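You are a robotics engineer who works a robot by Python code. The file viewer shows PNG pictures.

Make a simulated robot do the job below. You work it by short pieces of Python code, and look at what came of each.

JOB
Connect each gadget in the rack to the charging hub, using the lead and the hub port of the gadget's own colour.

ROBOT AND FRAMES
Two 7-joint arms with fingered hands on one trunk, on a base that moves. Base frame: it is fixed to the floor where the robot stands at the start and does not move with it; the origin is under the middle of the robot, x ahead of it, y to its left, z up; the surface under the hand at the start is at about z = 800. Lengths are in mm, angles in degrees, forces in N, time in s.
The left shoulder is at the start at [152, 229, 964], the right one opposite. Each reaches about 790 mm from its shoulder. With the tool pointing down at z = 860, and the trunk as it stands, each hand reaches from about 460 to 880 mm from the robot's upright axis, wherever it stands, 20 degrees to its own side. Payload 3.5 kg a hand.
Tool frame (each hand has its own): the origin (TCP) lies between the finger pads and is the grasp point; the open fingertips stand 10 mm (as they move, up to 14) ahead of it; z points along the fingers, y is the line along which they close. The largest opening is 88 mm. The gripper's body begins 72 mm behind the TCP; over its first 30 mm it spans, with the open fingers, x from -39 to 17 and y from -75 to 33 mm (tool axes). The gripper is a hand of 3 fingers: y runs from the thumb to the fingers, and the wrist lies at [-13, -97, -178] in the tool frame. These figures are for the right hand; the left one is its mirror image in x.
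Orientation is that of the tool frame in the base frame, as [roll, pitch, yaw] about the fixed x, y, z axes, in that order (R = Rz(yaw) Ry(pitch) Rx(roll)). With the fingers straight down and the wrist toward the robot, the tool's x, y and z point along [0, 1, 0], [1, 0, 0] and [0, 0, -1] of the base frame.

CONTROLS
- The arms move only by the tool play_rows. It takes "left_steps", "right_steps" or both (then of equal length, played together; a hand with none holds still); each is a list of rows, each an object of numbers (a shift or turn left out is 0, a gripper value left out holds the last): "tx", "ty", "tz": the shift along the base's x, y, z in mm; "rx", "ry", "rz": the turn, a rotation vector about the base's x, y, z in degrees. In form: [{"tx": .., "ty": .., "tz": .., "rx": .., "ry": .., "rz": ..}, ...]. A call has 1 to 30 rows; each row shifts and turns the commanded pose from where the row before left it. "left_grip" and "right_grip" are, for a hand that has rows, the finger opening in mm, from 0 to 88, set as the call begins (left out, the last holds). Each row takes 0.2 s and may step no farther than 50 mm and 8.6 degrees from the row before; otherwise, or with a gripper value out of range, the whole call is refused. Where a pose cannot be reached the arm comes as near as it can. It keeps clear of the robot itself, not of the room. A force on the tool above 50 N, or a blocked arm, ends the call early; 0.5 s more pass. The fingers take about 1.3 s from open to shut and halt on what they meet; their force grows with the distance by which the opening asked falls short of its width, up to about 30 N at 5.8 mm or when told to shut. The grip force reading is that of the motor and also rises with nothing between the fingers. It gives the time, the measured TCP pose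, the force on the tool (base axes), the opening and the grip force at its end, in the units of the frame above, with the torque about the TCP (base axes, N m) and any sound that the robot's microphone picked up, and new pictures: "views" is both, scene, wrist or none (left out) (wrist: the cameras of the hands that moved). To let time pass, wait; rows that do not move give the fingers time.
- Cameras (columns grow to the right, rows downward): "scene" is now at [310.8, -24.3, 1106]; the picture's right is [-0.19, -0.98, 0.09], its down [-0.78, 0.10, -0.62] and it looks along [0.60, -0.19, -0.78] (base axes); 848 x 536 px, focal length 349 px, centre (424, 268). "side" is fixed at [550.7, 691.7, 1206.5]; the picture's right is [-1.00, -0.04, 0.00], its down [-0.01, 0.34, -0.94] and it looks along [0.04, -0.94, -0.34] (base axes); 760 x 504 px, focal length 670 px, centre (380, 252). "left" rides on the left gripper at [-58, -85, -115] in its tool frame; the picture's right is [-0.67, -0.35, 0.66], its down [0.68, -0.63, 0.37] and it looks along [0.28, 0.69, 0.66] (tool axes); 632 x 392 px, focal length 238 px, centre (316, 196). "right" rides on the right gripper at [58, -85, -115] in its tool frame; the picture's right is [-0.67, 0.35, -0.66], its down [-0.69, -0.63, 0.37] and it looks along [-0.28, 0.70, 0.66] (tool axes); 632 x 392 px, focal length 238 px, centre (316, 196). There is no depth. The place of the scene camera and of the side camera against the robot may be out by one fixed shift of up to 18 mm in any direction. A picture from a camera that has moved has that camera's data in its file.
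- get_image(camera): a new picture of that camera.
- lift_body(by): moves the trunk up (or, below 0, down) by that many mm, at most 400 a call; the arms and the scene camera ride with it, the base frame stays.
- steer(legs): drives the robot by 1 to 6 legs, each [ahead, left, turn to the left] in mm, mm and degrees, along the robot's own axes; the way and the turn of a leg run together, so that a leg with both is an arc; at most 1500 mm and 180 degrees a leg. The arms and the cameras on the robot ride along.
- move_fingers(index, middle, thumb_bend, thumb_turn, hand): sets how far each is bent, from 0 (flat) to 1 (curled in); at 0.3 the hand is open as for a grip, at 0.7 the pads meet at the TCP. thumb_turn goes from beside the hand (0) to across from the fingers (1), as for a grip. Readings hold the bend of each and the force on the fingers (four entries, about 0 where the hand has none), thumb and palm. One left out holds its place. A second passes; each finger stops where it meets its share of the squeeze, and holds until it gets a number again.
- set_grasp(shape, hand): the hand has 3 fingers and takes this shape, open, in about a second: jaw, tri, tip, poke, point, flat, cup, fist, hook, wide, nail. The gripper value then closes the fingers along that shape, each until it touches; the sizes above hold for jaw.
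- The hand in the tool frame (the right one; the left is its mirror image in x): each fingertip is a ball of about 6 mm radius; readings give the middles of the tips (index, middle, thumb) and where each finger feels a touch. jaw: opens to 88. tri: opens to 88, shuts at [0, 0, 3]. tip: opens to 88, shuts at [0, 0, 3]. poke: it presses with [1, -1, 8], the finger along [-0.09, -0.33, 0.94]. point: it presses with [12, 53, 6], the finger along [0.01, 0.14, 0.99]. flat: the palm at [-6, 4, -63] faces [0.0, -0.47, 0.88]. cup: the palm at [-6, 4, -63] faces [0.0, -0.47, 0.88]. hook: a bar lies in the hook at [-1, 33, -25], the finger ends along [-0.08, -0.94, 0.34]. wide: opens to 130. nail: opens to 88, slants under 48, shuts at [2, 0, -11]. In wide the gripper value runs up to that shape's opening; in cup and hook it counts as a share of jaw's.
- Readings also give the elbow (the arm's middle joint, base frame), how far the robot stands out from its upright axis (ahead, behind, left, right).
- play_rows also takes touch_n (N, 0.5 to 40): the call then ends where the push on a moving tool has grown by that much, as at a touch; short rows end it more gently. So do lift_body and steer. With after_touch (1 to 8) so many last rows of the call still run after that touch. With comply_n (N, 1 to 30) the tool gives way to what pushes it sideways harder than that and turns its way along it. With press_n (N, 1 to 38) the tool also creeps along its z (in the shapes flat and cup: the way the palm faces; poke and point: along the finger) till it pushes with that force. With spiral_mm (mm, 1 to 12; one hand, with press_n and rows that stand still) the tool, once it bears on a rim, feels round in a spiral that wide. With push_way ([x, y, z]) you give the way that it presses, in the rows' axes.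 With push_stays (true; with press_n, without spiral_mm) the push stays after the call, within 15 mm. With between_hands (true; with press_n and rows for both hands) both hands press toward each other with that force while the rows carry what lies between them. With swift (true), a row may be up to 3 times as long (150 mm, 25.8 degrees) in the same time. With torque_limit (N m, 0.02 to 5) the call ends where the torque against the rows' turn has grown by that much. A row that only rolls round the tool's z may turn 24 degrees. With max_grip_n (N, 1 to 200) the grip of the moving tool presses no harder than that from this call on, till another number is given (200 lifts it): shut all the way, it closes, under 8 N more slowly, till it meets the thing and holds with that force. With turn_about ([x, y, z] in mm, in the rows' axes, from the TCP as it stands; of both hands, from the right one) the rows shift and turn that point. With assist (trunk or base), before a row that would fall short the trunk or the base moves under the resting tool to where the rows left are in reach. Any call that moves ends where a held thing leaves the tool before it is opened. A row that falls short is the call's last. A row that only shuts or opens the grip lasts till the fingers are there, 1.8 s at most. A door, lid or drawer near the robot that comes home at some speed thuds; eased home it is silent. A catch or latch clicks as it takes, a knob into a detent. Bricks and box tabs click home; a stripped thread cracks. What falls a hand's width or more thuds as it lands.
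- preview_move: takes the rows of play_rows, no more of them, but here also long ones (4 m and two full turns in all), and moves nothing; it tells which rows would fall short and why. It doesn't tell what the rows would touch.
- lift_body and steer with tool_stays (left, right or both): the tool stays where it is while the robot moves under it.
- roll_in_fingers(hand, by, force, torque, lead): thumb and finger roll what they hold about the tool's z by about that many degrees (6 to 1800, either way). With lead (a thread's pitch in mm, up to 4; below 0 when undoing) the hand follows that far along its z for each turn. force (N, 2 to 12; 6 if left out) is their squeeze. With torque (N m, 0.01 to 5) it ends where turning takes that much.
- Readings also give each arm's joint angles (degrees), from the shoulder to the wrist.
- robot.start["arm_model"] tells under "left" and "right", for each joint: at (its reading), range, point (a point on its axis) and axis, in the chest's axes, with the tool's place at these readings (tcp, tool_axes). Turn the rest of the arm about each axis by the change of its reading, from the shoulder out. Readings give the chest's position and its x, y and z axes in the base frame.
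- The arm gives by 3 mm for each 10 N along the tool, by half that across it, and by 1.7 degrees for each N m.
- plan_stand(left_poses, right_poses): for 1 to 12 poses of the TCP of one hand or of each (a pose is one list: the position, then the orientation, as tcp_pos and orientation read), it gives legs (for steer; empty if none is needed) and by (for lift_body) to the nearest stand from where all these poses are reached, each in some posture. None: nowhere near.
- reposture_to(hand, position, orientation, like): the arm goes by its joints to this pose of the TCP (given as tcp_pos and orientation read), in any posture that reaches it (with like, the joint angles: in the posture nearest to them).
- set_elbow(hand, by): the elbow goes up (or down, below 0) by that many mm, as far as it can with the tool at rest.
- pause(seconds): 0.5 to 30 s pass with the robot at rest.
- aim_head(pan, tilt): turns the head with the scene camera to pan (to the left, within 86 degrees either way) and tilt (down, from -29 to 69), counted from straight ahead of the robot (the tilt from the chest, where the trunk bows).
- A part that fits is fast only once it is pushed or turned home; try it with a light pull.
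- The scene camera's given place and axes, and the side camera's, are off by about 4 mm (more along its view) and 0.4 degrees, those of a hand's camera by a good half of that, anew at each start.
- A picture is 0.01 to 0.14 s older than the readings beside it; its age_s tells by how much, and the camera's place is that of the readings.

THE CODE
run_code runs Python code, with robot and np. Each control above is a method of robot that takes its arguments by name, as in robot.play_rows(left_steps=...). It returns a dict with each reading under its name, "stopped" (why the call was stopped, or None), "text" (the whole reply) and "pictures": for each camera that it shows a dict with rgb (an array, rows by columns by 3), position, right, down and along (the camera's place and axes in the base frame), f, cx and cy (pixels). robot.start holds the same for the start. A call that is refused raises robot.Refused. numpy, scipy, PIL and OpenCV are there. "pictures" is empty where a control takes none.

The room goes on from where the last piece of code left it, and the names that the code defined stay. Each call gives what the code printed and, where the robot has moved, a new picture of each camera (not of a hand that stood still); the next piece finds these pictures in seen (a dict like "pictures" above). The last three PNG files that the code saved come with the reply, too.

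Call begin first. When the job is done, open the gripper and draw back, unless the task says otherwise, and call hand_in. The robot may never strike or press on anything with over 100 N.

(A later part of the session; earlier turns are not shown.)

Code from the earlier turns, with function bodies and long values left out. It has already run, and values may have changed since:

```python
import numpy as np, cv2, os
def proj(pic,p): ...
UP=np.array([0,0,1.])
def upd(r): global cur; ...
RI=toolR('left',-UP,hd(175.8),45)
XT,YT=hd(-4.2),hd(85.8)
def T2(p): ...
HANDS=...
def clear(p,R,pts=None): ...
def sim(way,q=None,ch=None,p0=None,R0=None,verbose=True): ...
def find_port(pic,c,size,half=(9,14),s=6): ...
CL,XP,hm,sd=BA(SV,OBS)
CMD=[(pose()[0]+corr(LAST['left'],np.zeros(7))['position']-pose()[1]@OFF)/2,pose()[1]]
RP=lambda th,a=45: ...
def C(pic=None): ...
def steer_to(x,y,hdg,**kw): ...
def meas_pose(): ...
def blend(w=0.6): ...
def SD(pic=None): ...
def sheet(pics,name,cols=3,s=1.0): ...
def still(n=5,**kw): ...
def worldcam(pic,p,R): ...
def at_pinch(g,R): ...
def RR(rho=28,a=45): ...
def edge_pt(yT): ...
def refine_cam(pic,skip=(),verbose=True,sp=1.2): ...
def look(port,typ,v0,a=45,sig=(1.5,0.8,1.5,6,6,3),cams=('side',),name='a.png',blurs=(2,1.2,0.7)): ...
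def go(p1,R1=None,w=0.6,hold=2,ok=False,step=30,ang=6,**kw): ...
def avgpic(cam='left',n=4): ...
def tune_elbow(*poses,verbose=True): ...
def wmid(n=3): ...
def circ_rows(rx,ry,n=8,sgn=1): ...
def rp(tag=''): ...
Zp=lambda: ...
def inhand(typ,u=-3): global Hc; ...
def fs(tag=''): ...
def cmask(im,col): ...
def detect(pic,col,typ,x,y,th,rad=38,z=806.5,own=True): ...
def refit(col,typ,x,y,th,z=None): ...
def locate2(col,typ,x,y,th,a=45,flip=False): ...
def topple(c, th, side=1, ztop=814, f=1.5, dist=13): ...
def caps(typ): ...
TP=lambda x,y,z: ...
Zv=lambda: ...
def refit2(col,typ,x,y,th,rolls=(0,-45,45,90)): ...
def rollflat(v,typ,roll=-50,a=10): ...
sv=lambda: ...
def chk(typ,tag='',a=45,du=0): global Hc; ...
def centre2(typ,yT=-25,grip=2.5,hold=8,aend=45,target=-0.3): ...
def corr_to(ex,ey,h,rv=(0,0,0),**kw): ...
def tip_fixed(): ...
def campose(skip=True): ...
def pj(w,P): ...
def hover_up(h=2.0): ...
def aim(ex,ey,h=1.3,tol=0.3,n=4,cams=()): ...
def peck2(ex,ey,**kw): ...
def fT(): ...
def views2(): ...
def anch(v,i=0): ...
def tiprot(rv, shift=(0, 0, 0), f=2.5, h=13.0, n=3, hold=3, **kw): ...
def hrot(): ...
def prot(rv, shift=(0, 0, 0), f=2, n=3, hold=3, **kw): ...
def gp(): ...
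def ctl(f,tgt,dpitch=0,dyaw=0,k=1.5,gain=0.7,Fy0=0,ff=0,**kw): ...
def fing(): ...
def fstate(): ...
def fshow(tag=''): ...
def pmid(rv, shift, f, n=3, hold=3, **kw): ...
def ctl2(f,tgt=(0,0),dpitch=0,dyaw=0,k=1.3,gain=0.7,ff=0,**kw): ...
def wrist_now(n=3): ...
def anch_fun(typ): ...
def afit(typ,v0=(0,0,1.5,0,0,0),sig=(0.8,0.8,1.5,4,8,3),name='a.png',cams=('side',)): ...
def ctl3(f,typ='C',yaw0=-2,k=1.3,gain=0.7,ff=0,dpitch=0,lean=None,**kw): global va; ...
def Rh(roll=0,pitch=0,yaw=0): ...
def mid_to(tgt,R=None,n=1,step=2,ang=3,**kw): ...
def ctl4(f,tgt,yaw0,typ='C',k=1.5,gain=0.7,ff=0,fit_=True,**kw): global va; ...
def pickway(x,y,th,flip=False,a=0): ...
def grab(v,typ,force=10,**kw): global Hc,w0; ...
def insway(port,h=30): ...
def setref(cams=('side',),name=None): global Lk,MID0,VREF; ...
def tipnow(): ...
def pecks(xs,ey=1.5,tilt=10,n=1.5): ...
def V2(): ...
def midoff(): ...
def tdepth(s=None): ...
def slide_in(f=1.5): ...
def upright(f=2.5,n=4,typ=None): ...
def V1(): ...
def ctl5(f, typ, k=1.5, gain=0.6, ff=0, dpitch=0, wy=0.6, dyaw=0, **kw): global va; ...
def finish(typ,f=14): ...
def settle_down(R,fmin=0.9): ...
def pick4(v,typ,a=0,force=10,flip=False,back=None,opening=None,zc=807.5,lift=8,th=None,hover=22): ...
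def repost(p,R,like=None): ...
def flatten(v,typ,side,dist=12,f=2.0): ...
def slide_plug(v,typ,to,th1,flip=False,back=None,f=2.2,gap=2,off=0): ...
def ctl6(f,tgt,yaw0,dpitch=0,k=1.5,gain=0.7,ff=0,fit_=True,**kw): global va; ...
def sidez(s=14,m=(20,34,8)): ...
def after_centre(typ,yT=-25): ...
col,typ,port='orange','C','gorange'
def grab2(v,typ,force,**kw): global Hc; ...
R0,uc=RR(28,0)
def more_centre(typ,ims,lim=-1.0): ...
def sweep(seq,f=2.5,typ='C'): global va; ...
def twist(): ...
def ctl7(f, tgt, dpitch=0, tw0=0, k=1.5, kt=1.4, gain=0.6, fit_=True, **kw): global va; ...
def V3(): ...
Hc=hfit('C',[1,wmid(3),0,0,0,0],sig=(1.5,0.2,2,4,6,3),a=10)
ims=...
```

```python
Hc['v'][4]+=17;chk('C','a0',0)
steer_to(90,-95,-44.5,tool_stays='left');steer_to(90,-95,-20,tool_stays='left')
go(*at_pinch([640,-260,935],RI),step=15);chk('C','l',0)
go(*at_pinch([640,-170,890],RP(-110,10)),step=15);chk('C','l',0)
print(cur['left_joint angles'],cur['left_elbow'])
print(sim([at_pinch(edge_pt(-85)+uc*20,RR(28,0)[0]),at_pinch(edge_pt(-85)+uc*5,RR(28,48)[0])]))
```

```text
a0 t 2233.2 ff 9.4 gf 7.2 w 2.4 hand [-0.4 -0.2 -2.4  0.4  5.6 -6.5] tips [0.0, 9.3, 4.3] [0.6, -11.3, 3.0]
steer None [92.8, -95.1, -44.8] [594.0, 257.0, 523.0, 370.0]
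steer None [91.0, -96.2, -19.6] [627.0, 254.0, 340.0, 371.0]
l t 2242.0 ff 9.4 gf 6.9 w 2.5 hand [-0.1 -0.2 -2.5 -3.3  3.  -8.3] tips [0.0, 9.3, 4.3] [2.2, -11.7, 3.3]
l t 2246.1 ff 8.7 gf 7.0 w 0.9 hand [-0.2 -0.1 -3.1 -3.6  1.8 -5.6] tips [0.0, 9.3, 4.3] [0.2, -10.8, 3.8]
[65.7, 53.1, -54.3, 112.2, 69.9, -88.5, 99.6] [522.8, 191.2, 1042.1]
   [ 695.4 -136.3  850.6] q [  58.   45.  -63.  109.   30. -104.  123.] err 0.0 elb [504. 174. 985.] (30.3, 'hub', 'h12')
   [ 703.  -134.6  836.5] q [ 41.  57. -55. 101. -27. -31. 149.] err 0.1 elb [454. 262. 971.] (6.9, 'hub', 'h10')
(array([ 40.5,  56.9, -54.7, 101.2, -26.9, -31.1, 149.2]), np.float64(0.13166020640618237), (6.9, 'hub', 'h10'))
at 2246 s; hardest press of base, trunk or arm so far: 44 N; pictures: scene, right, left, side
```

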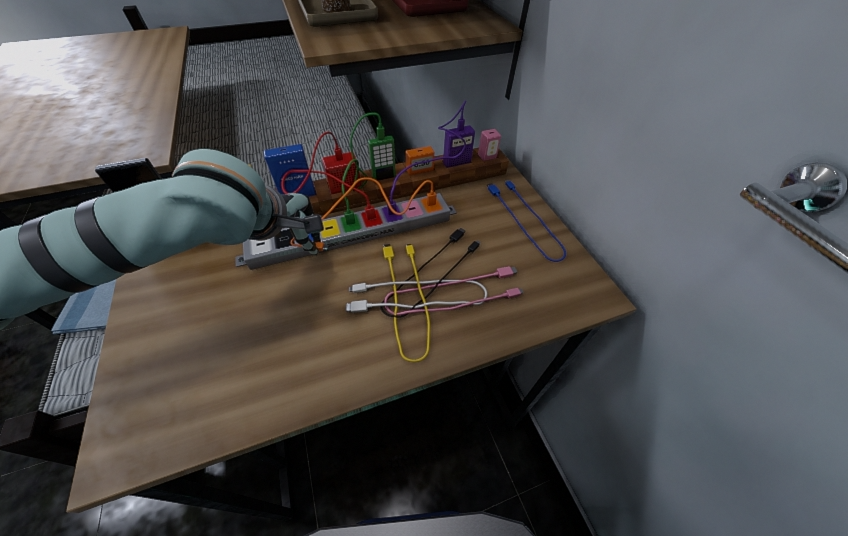

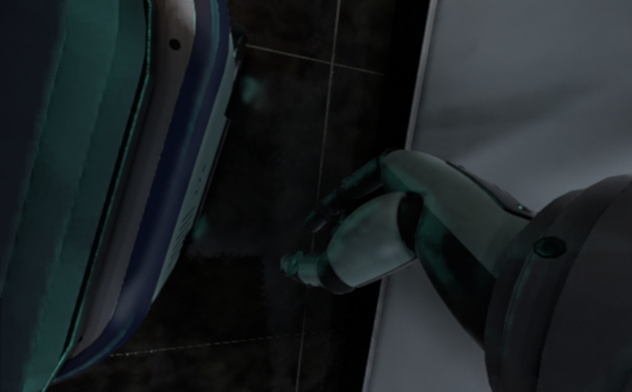

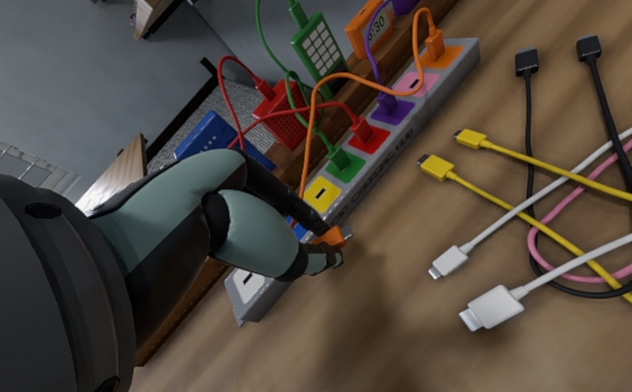

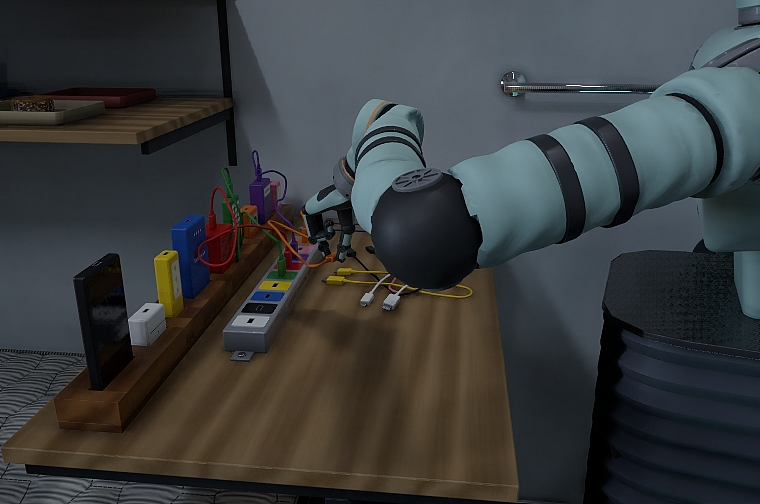

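```python
ims=centre2('C',yT=-85,aend=50,target=-0.8)
print(twist(),cur['left_fingertips'])
sheet(ims,'a.png',3)
```

```text
over t 2248.4 ff 8.5 gf 6.8 w 0.9 hand [-0.5 -0.1 -3.4 -3.9  3.6 -6.8] tips [0.0, 9.3, 4.3] [0.2, -10.8, 3.8]
contact at -1.0
loose t 2253.4 ff 5.0 gf 2.3 w 1.7 hand [-0.5 -0.  -3.7 -4.2  2.7 -2.8] tips [0.0, 9.3, 4.3] [1.6, -12.2, 3.7]
a 12 F 1.4 t 2254.9 ff 5.3 gf 2.7 w 3.3 hand [ 0.2  0.  -2.8 -3.7 -4.8 -5.3] tips [-0.9, 8.2, 3.9] [1.6, -12.2, 3.7]
a 25 F 2.9 t 2256.4 ff 5.1 gf 2.6 w 3.6 hand [-0.2 -0.  -1.5 -5.4 -6.5 -8.8] tips [-0.9, 8.2, 3.9] [1.6, -12.2, 3.7]
a 37 F 4.0 t 2257.9 ff 4.8 gf 2.4 w 4.1 hand [ 0.2 -0.1 -0.9 -3.2  2.  -4. ] tips [-0.9, 8.2, 3.9] [1.6, -12.2, 3.7]
a 50 F 3.8 t 2259.4 ff 5.3 gf 2.5 w 4.0 hand [ 0.8 -0.2  0.2 -2.5  1.1 -4.7] tips [-0.9, 8.2, 3.9] [-0.3, -12.5, 3.7]
0.6000000000000001 [[-0.9, 8.2, 3.9], [7.8, -2.4, -43.7], [-0.3, -12.5, 3.7]]
at 2259 s; hardest press of base, trunk or arm so far: 44 N; pictures: scene, left, side, a.png
```

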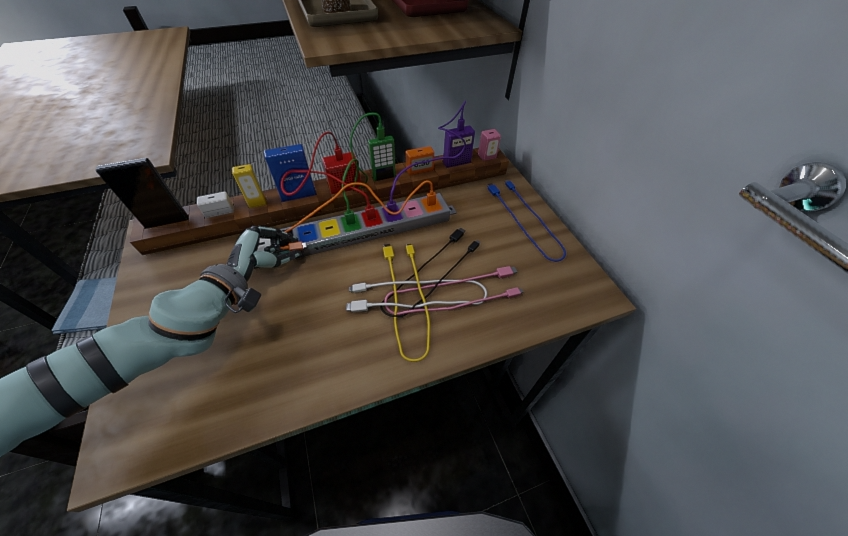

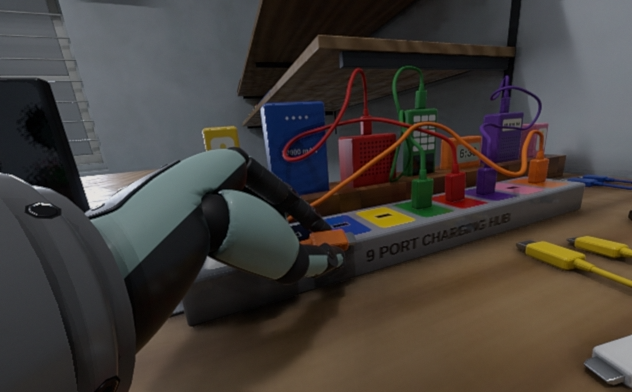

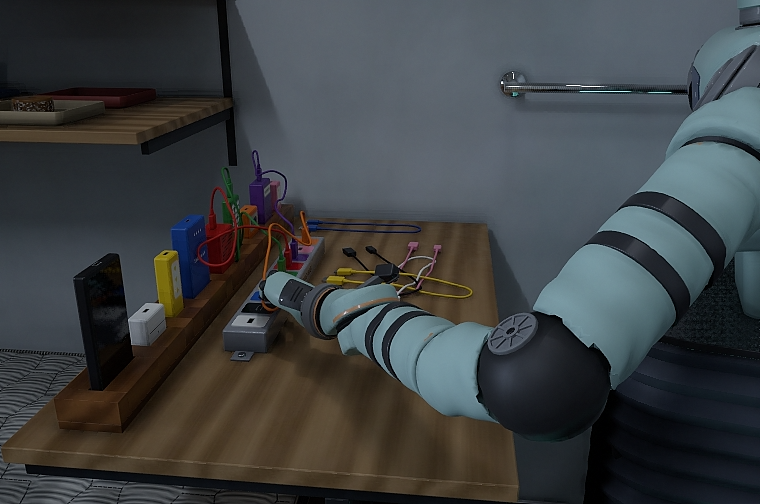

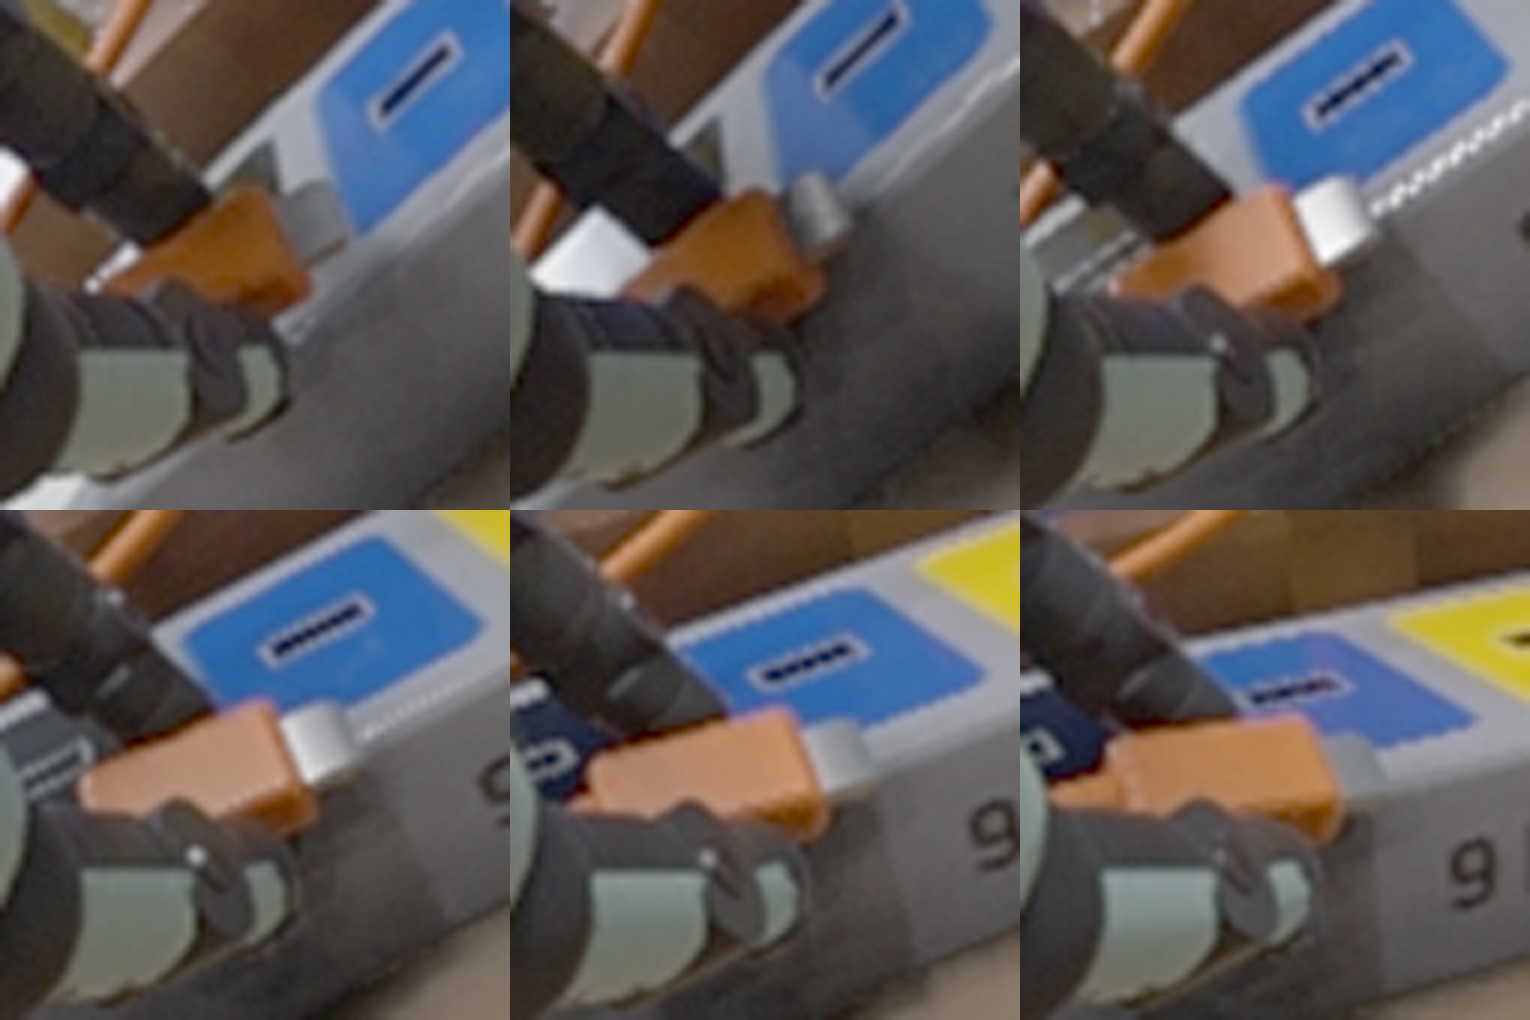

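```python
still(6,max_grip_n=5.5);print(cur['left_finger forces']);go(CMD[0]+RR(28)[1]*14,step=3);Hc['v'][4]+=5;chk(typ,'up')
go(*at_pinch([650,-165,900],RP(-100,45)));chk(typ,'high')
go(*at_pinch([640,-240,935],RI));chk('C','RI')
go(*at_pinch([650,-370,960],RI),step=15);go(*at_pinch([680,-410,975],RI),step=15);chk('C','mid')
steer_to(115,-130,-45,tool_stays='left')
tune_elbow(at_pinch(XP[port]+[0,0,30],RI),tuple(CMD))
go(*at_pinch([790,-421,965],RI),step=12);chk('C','near')
go(*at_pinch(XP[port]+[0,0,60],RI),step=8);go(*at_pinch(XP[port]+[0,0,38],RI),step=6);chk('C','hover')
Lk=look(port,typ,Hc['v'],sig=(1.5,0.3,1.5,5,6,3),cams=('side',));fshow('tw %.1f'%twist())
```

```text
[8.3, 0.0, 0.0, 0.0, 8.5, 0.0]
up t 2262.2 ff 7.2 gf 5.6 w 0.0 hand [ 0.2 -0.1 -1.  -1.2  5.3 -0.7] tips [-1.0, 8.9, 3.5] [1.8, -11.0, 3.2]
elbow 963.7 -> 1021.1 
high t 2265.5 ff 7.2 gf 6.1 w 1.7 hand [ 1.  -0.1 -0.8 -2.  -0.9 -2.7] tips [-1.0, 8.9, 3.5] [1.3, -10.7, 3.1]
RI t 2271.2 ff 7.3 gf 4.9 w 1.3 hand [ 1.6 -0.1 -1.5  2.4 -2.9 -2.7] tips [-1.0, 8.9, 3.5] [-0.5, -10.3, 3.1]
mid t 2277.1 ff 7.1 gf 5.2 w 1.2 hand [ 1.7 -0.2 -1.8  5.9 -1.  -0.7] tips [-1.0, 8.9, 3.5] [-0.5, -12.1, 2.9]
steer None [111.6, -128.9, -45.4] [613.0, 260.0, 440.0, 370.0]
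elbow: q3 -70 score 60 dz -164 [ 82  68 -70 116  57 -74  38] 1140
near t 2288.0 ff 7.9 gf 5.3 w 0.1 hand [ 1.4 -0.2 -2.4  4.6 -0.4 -2.8] tips [-1.4, 9.3, 4.2] [1.9, -12.5, 3.8]
hover t 2290.8 ff 7.7 gf 5.3 w 2.1 hand [ 1.3 -0.2 -1.3  4.6 -4.7 -4.5] tips [-1.4, 9.3, 4.2] [1.4, -10.4, 2.9]
cam fix [ 0.5 -1.5 -0.5] 2 rms 0.07
hand [ 1.3 -0.1 -1.4  5.6 -5.3 -4.9] shift [-0.1 -0.  -0. ] | tip-port (x,y,z) [0.91, 0.69, 18.3] tilt [ 5.1  5.2 -5.5] tool-cmd [ 0.7 -1.8 -0.9]
tw 2.8 mid [ 0.9  1.6 37.2] line y-3 r8 gz 37.6 F [-0.2 -0.1 -0.3] hand [-0.  0.  0.] ff 7.7
at 2291 s; hardest press of base, trunk or arm so far: 44 N; pictures: scene, right, left, side, a.png
```

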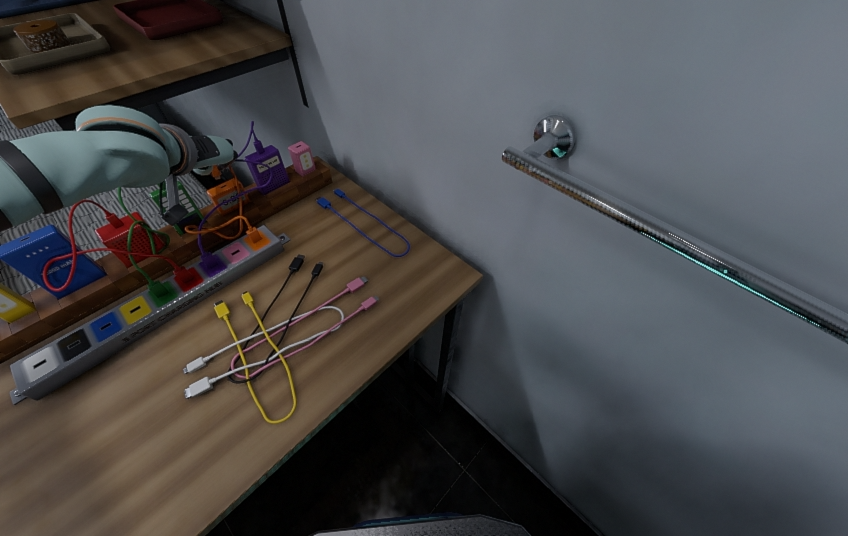

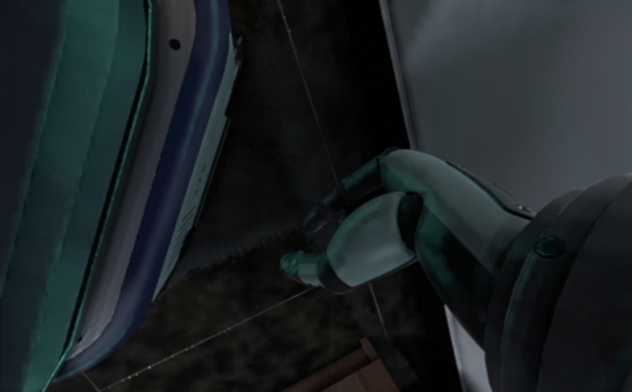

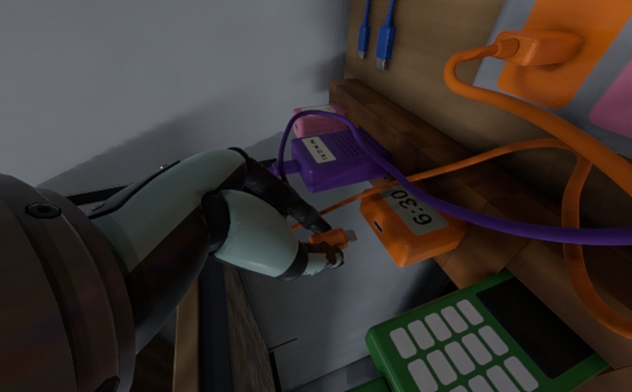

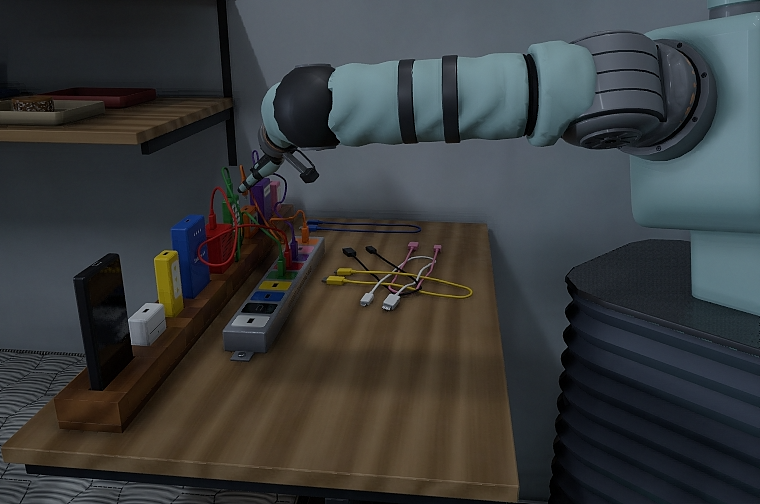

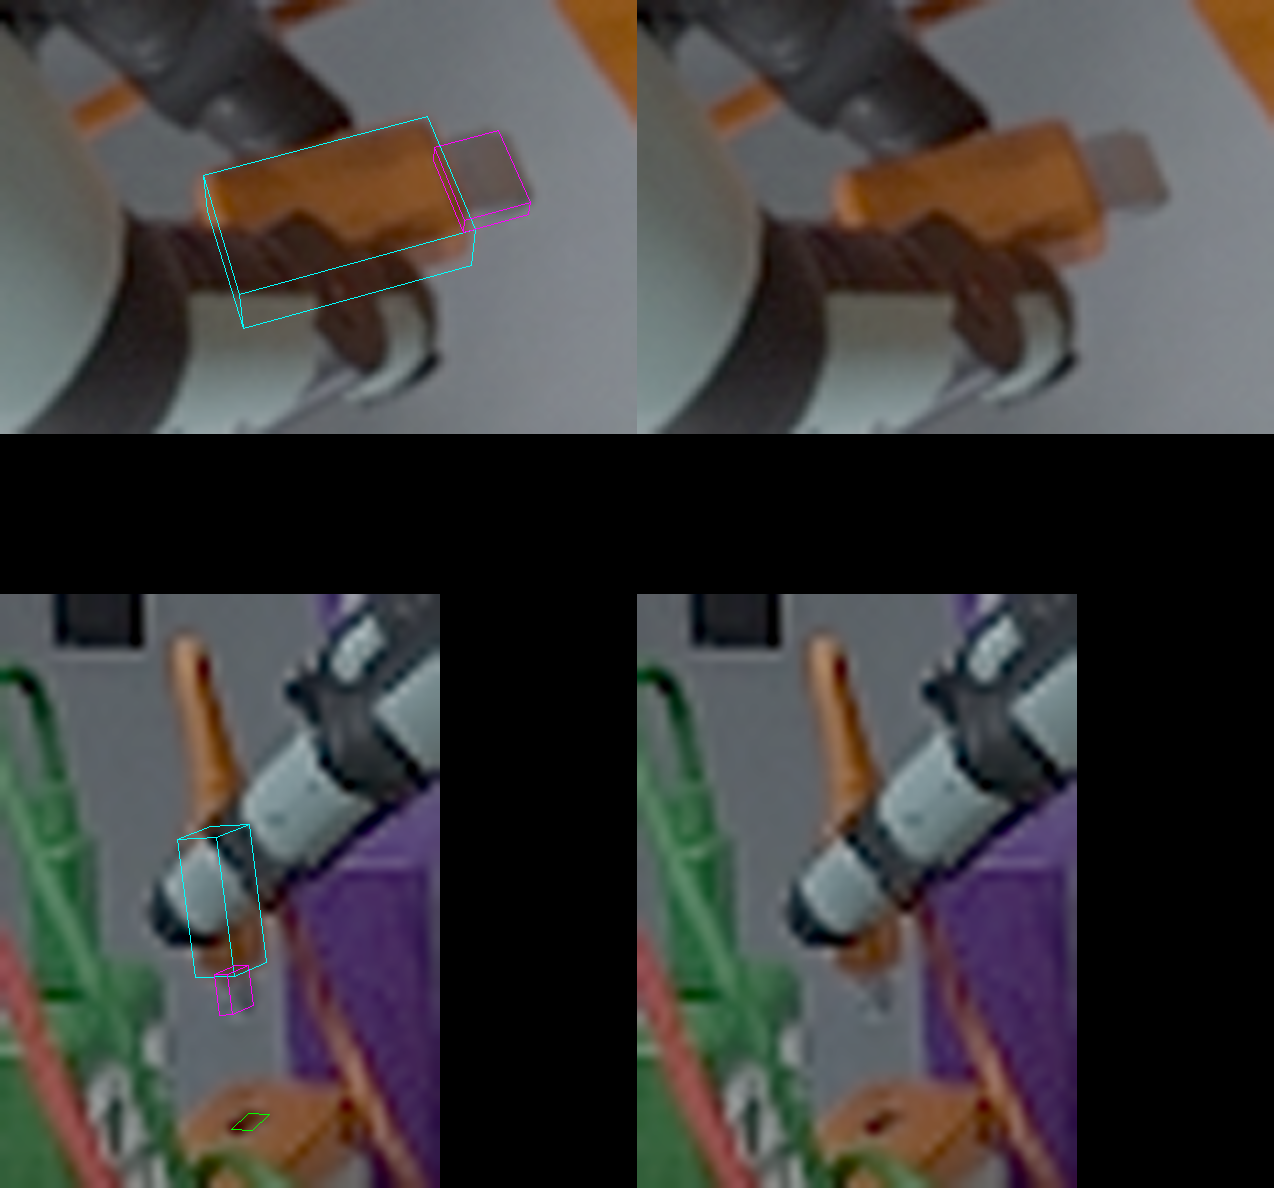

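```python
w=C(avgpic(n=3));w['position']=(w['position']+worldcam(w,*meas_pose())['position'])/2
w,k=refine_cam(w,skip=(port,));P_,sc=find_port(w,XP[port],(3.2,9),half=(7,10));print(k,T2(P_-XP[port]).round(1),sc)
q=SD(avgpic('side',4));P2,sc=find_port(q,XP[port],(3.2,9),half=(7,10));print(T2(P2-XP[port]).round(1),sc,(proj(q,P2)-proj(q,XP[port])).round(2))
XP[port]=XP[port]+XT*0.9
corr_to(0,0,8,rv=-YT*2+UP*3);Lk=look(port,typ,Lk['v'],sig=(1.5,0.3,1.5,5,6,3),cams=('side',),name='b.png');fshow('tw %.1f'%twist())
```

```text
cam fix [ 0.3 -0.   0.5] 1 rms 0.01
1 [1.1 0.6 0. ] 0.9578491
[0.8 1.3 0. ] 0.8827246 [-0.6  0.2]
cam fix [-0.6 -0.9  0.2] 1 rms 0.0
hand [ 1.3 -0.1 -1.3  6.3 -6.8 -5.3] shift [-0.2  0.  -0.4] | tip-port (x,y,z) [-1.21, 0.67, 8.18] tilt [ 5.5  4.7 -3.1] tool-cmd [ 0.1 -1.3 -0.8]
tw 2.8 mid [ 0.6  0.3 25.2] line y0 r8 gz 25.6 F [0.4 0.3 0.1] hand [-0. -2.  3.] ff 7.6
at 2292 s; hardest press of base, trunk or arm so far: 44 N; pictures: scene, left, side, b.png
```

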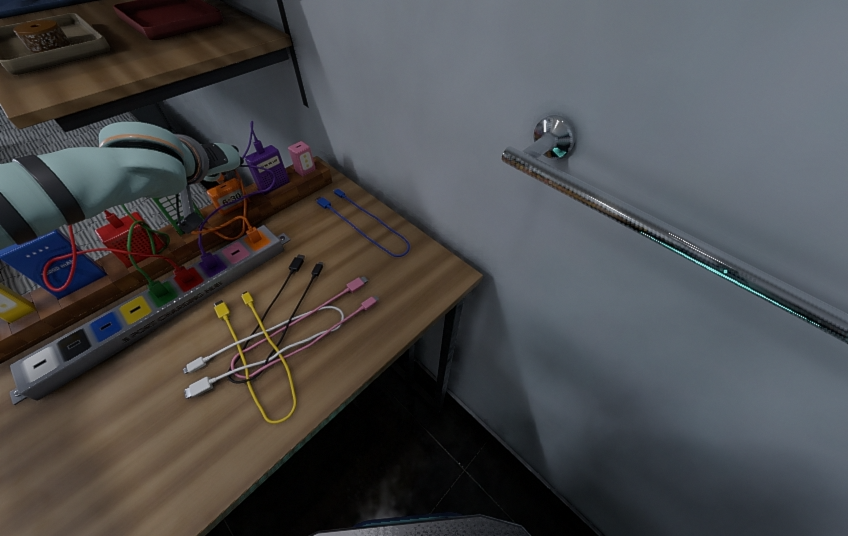

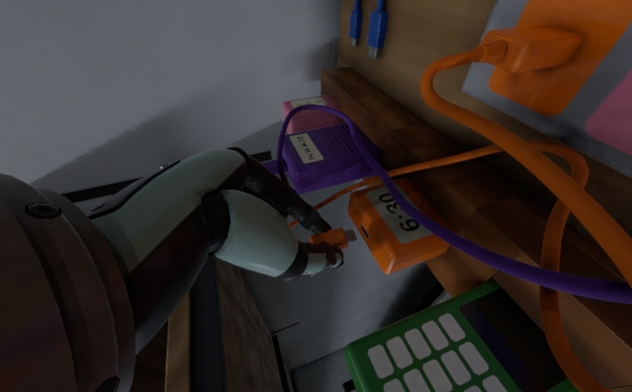

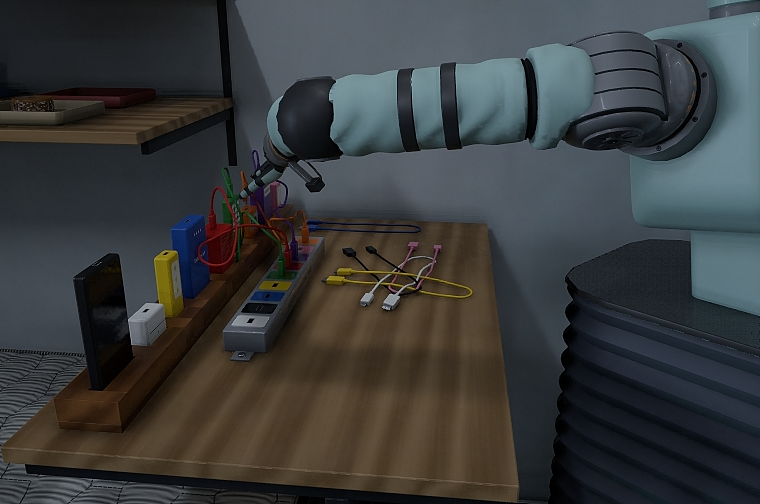

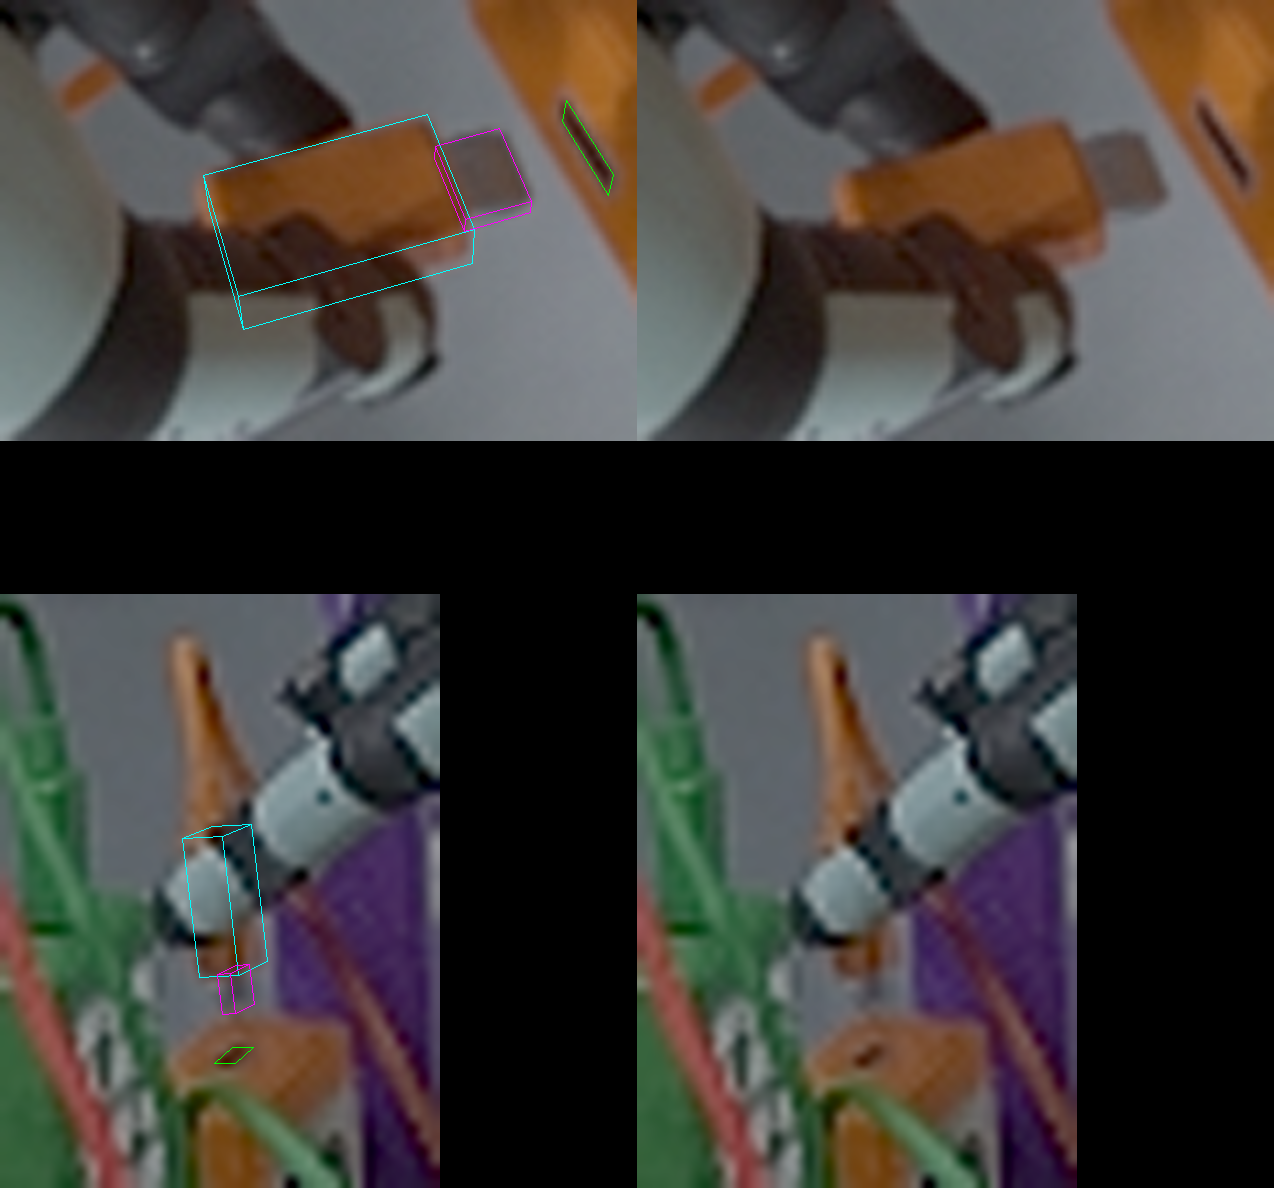

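```python
setref();print(tipnow())
corr_to(0,1.2,4,rv=XT*4);ims=[]
ok=pecks([0.0,0.6,-0.6,1.2,-1.2],ey=1.2,n=1.8);print(ok)
sheet(ims,'a.png',3)
```

```text
ref e [-1.35, 0.87, 8.39] tilt [ 5.6  5.  -3.4] hand [ 1.2 -0.2 -1.1  6.6 -7.1 -5.4]
[-0.2  1.7  7.4]
peck 0.0 air [-1.   0.5  3.5] down [ 0.  -0.6  0.7] corner 0.0 F [ 0.1 -0.4  0.7]
peck 0.6 air [0.8 0.7 2.1] down [ 0.7  1.3 -1.2] corner -1.9 F [ 0.2 -0.   0.9]
True
at 2306 s; hardest press of base, trunk or arm so far: 44 N; pictures: scene, left, side, a.png
```

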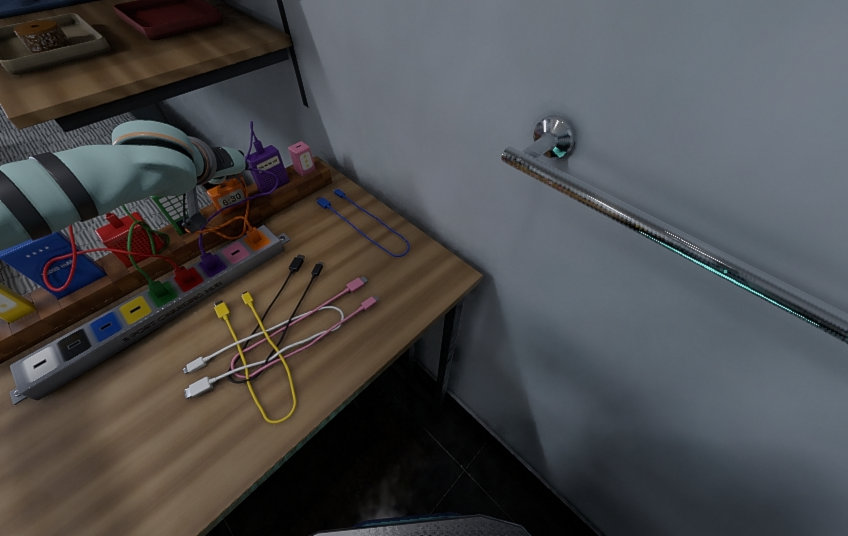

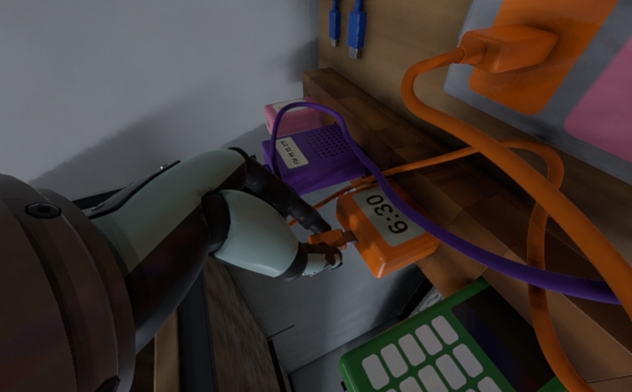

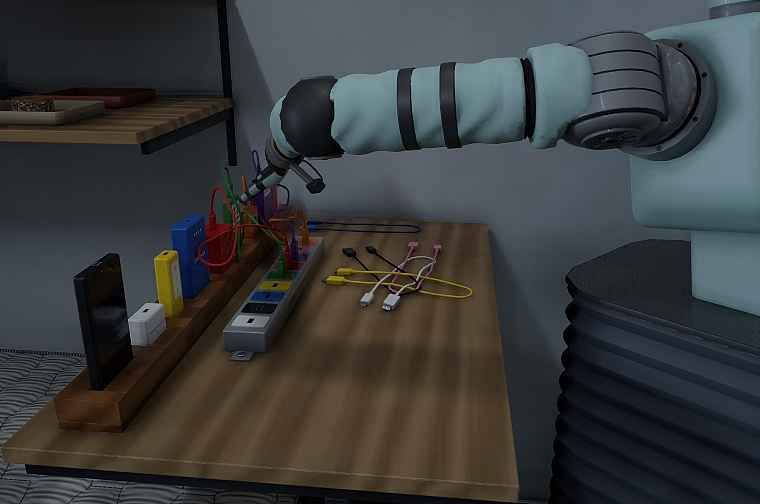

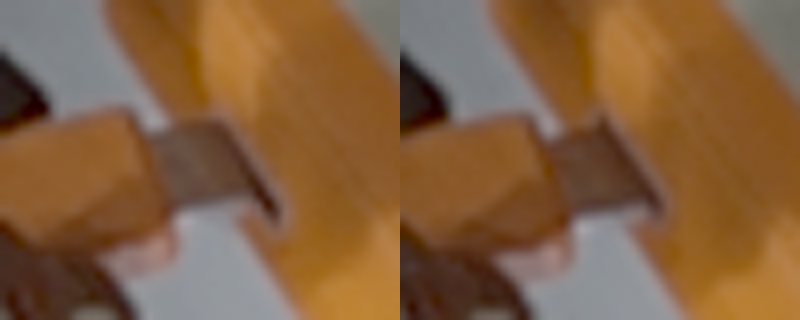

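```python
ims=[];va=np.array([0,0,0.7,8,4,-3.])
def sweep2(seq,f=1.8):
    global va
    for rx,ry,rz,dx,dy in seq:
        pmid(XT*rx+YT*ry+UP*rz,XT*dx+YT*dy,f,n=3,hold=2);fshow('sw tw %.1f'%twist());ims.extend(V2())
        va=afit(typ,v0=np.r_[va[:2]*0.5,va[2],va[3:]*0.6],sig=(0.6,0.6,1.5,5,8,4),name=None)
sweep2([(0,0,3,0,-0.4),(-3,0,0,-0.3,0.5),(-3,0,0,-0.3,0.7),(-2,0,0,-0.3,0.7)])
sheet(ims+sidez(s=10,m=(16,30,8)),'b.png',3)
```

```text
sw tw 3.4 mid [ 1.4 -1.8 16.8] line y1 r13 gz 17.0 F [-0.1  0.4  1.7] hand [ 4. -2.  6.] ff 7.6  
afit port [0.5 0.8] depth -0.2 tilt [ 9.2  3.7 -1.6] sd [0.3 0.2 0.1 0.6 1.  1.4]
sw tw 4.8 mid [ 1.4 -1.2 17.7] line y0 r13 gz 17.2 F [ 0.1 -0.   1.5] hand [ 1. -2.  6.] ff 7.6  
afit port [0.7 1.1] depth -0.9 tilt [ 7.3 -0.1  1.1] sd [0.3 0.2 0.1 0.7 1.  1.4]
sw tw 4.8 mid [ 0.7  0.1 17.8] line y0 r10 gz 17.4 F [0.1 0.2 1.9] hand [-2. -2.  6.] ff 7.6  
afit port [1.1 1. ] depth -1.0 tilt [ 4.6 -0.7  2.6] sd [0.3 0.2 0.1 0.7 0.9 1.5]
sw tw 4.8 mid [-0.8  0.3 17.2] line y0 r9 gz 16.9 F [ 0.2 -0.1  2.4] hand [-4. -2.  6.] ff 7.8  
afit port [-0.1  0.5] depth -0.0 tilt [4.1 0.4 1.3] sd [0.3 0.2 0.1 0.6 0.8 1.4]
at 2311 s; hardest press of base, trunk or arm so far: 44 N; pictures: scene, left, side, b.png
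```

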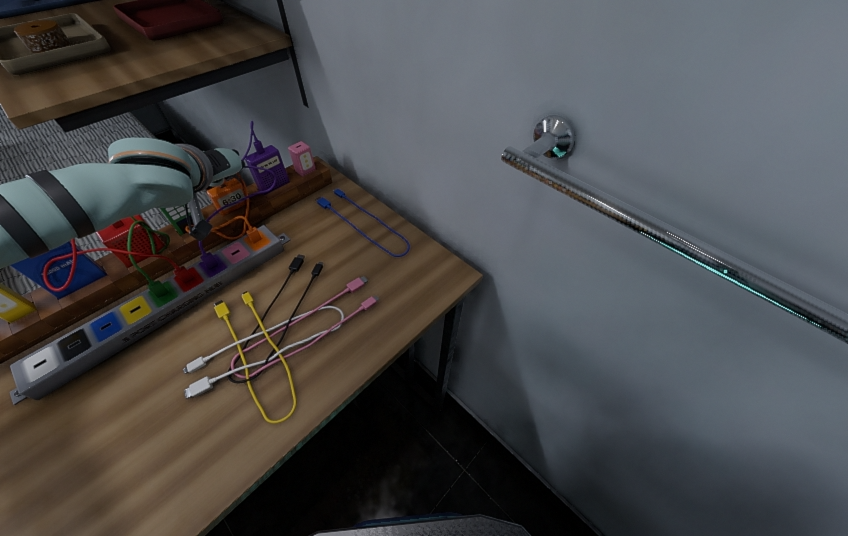

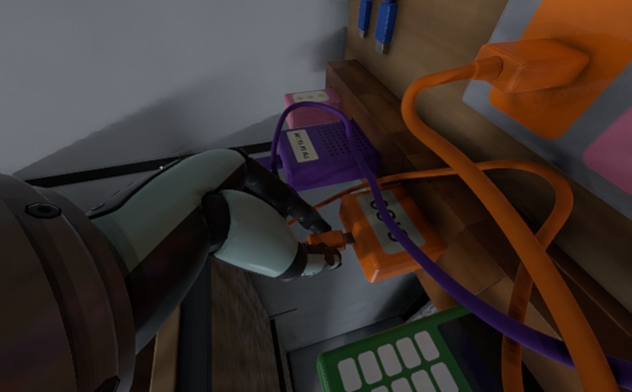

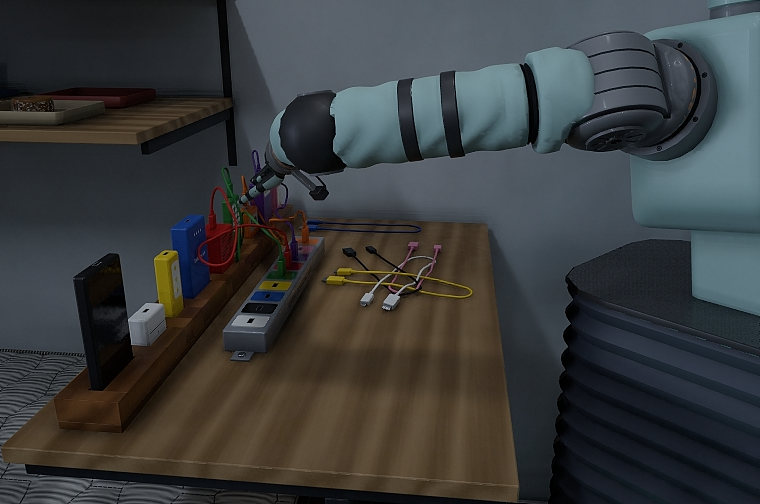

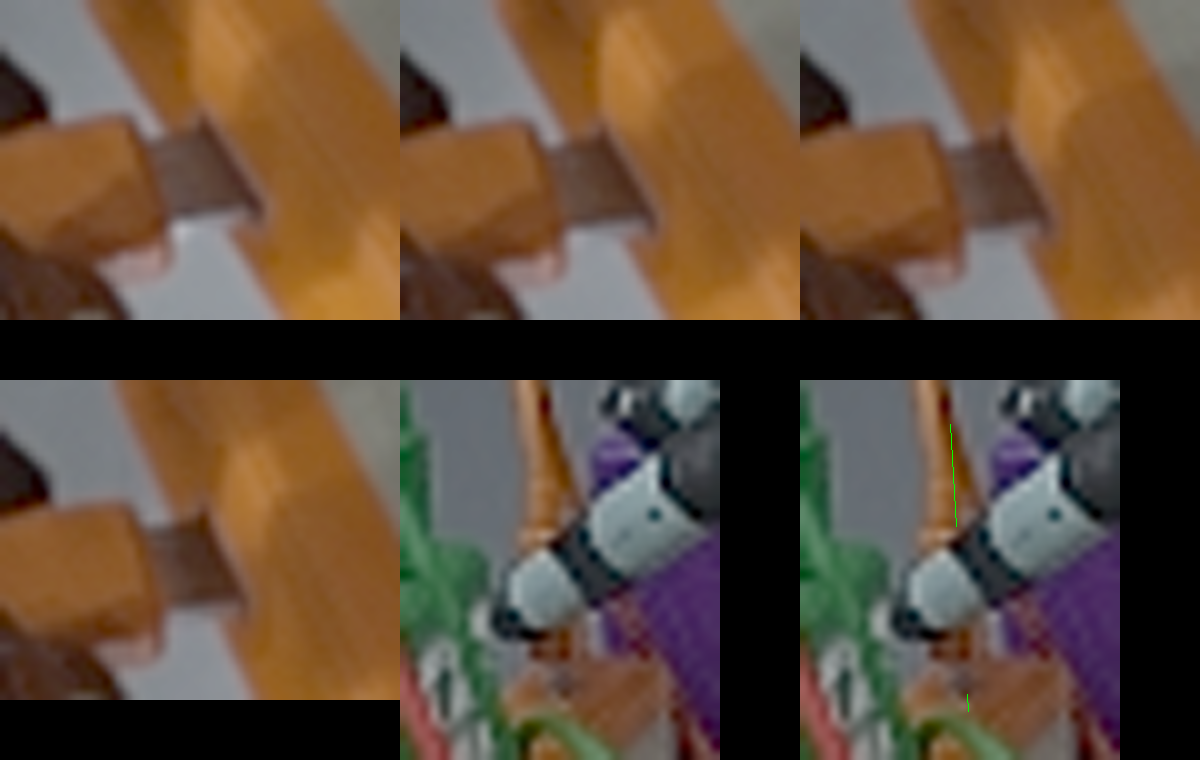

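```python
ims=[]
sweep2([(-2.5,0,0,-0.4,0.8),(-1.5,4,1,-0.3,0.5),(0,4,1,-0.2,0.0)],f=1.8)
sheet(ims+sidez(s=10,m=(16,30,8)),'b.png',3)
```

```text
sw tw 4.8 mid [-0.3  1.6 17.7] line y0 r6 gz 17.4 F [ 0.5 -0.2  1.6] hand [-7. -1.  6.] ff 7.7  
afit port [0.4 0.9] depth -0.3 tilt [2.  0.6 1.7] sd [0.3 0.2 0.1 0.6 0.8 1.4]
sw tw 4.8 mid [-0.7  1.7 17. ] line y1 r4 gz 16.8 F [ 0.7 -0.   1.5] hand [-8.  3.  7.] ff 7.4  
afit port [0. 1.] depth 0.4 tilt [2.2 0.9 3. ] sd [0.3 0.2 0.1 0.5 0.7 1.4]
sw tw 4.8 mid [-0.7  1.9 17.2] line y1 r4 gz 17.1 F [0.3 0.3 0.7] hand [-8.  7.  9.] ff 7.7  
afit port [0.1 0.3] depth 0.9 tilt [ 0.4  4.3 -1.2] sd [0.3 0.2 0.1 0.7 0.9 1.8]
at 2315 s; hardest press of base, trunk or arm so far: 44 N; pictures: scene, left, side, b.png
```

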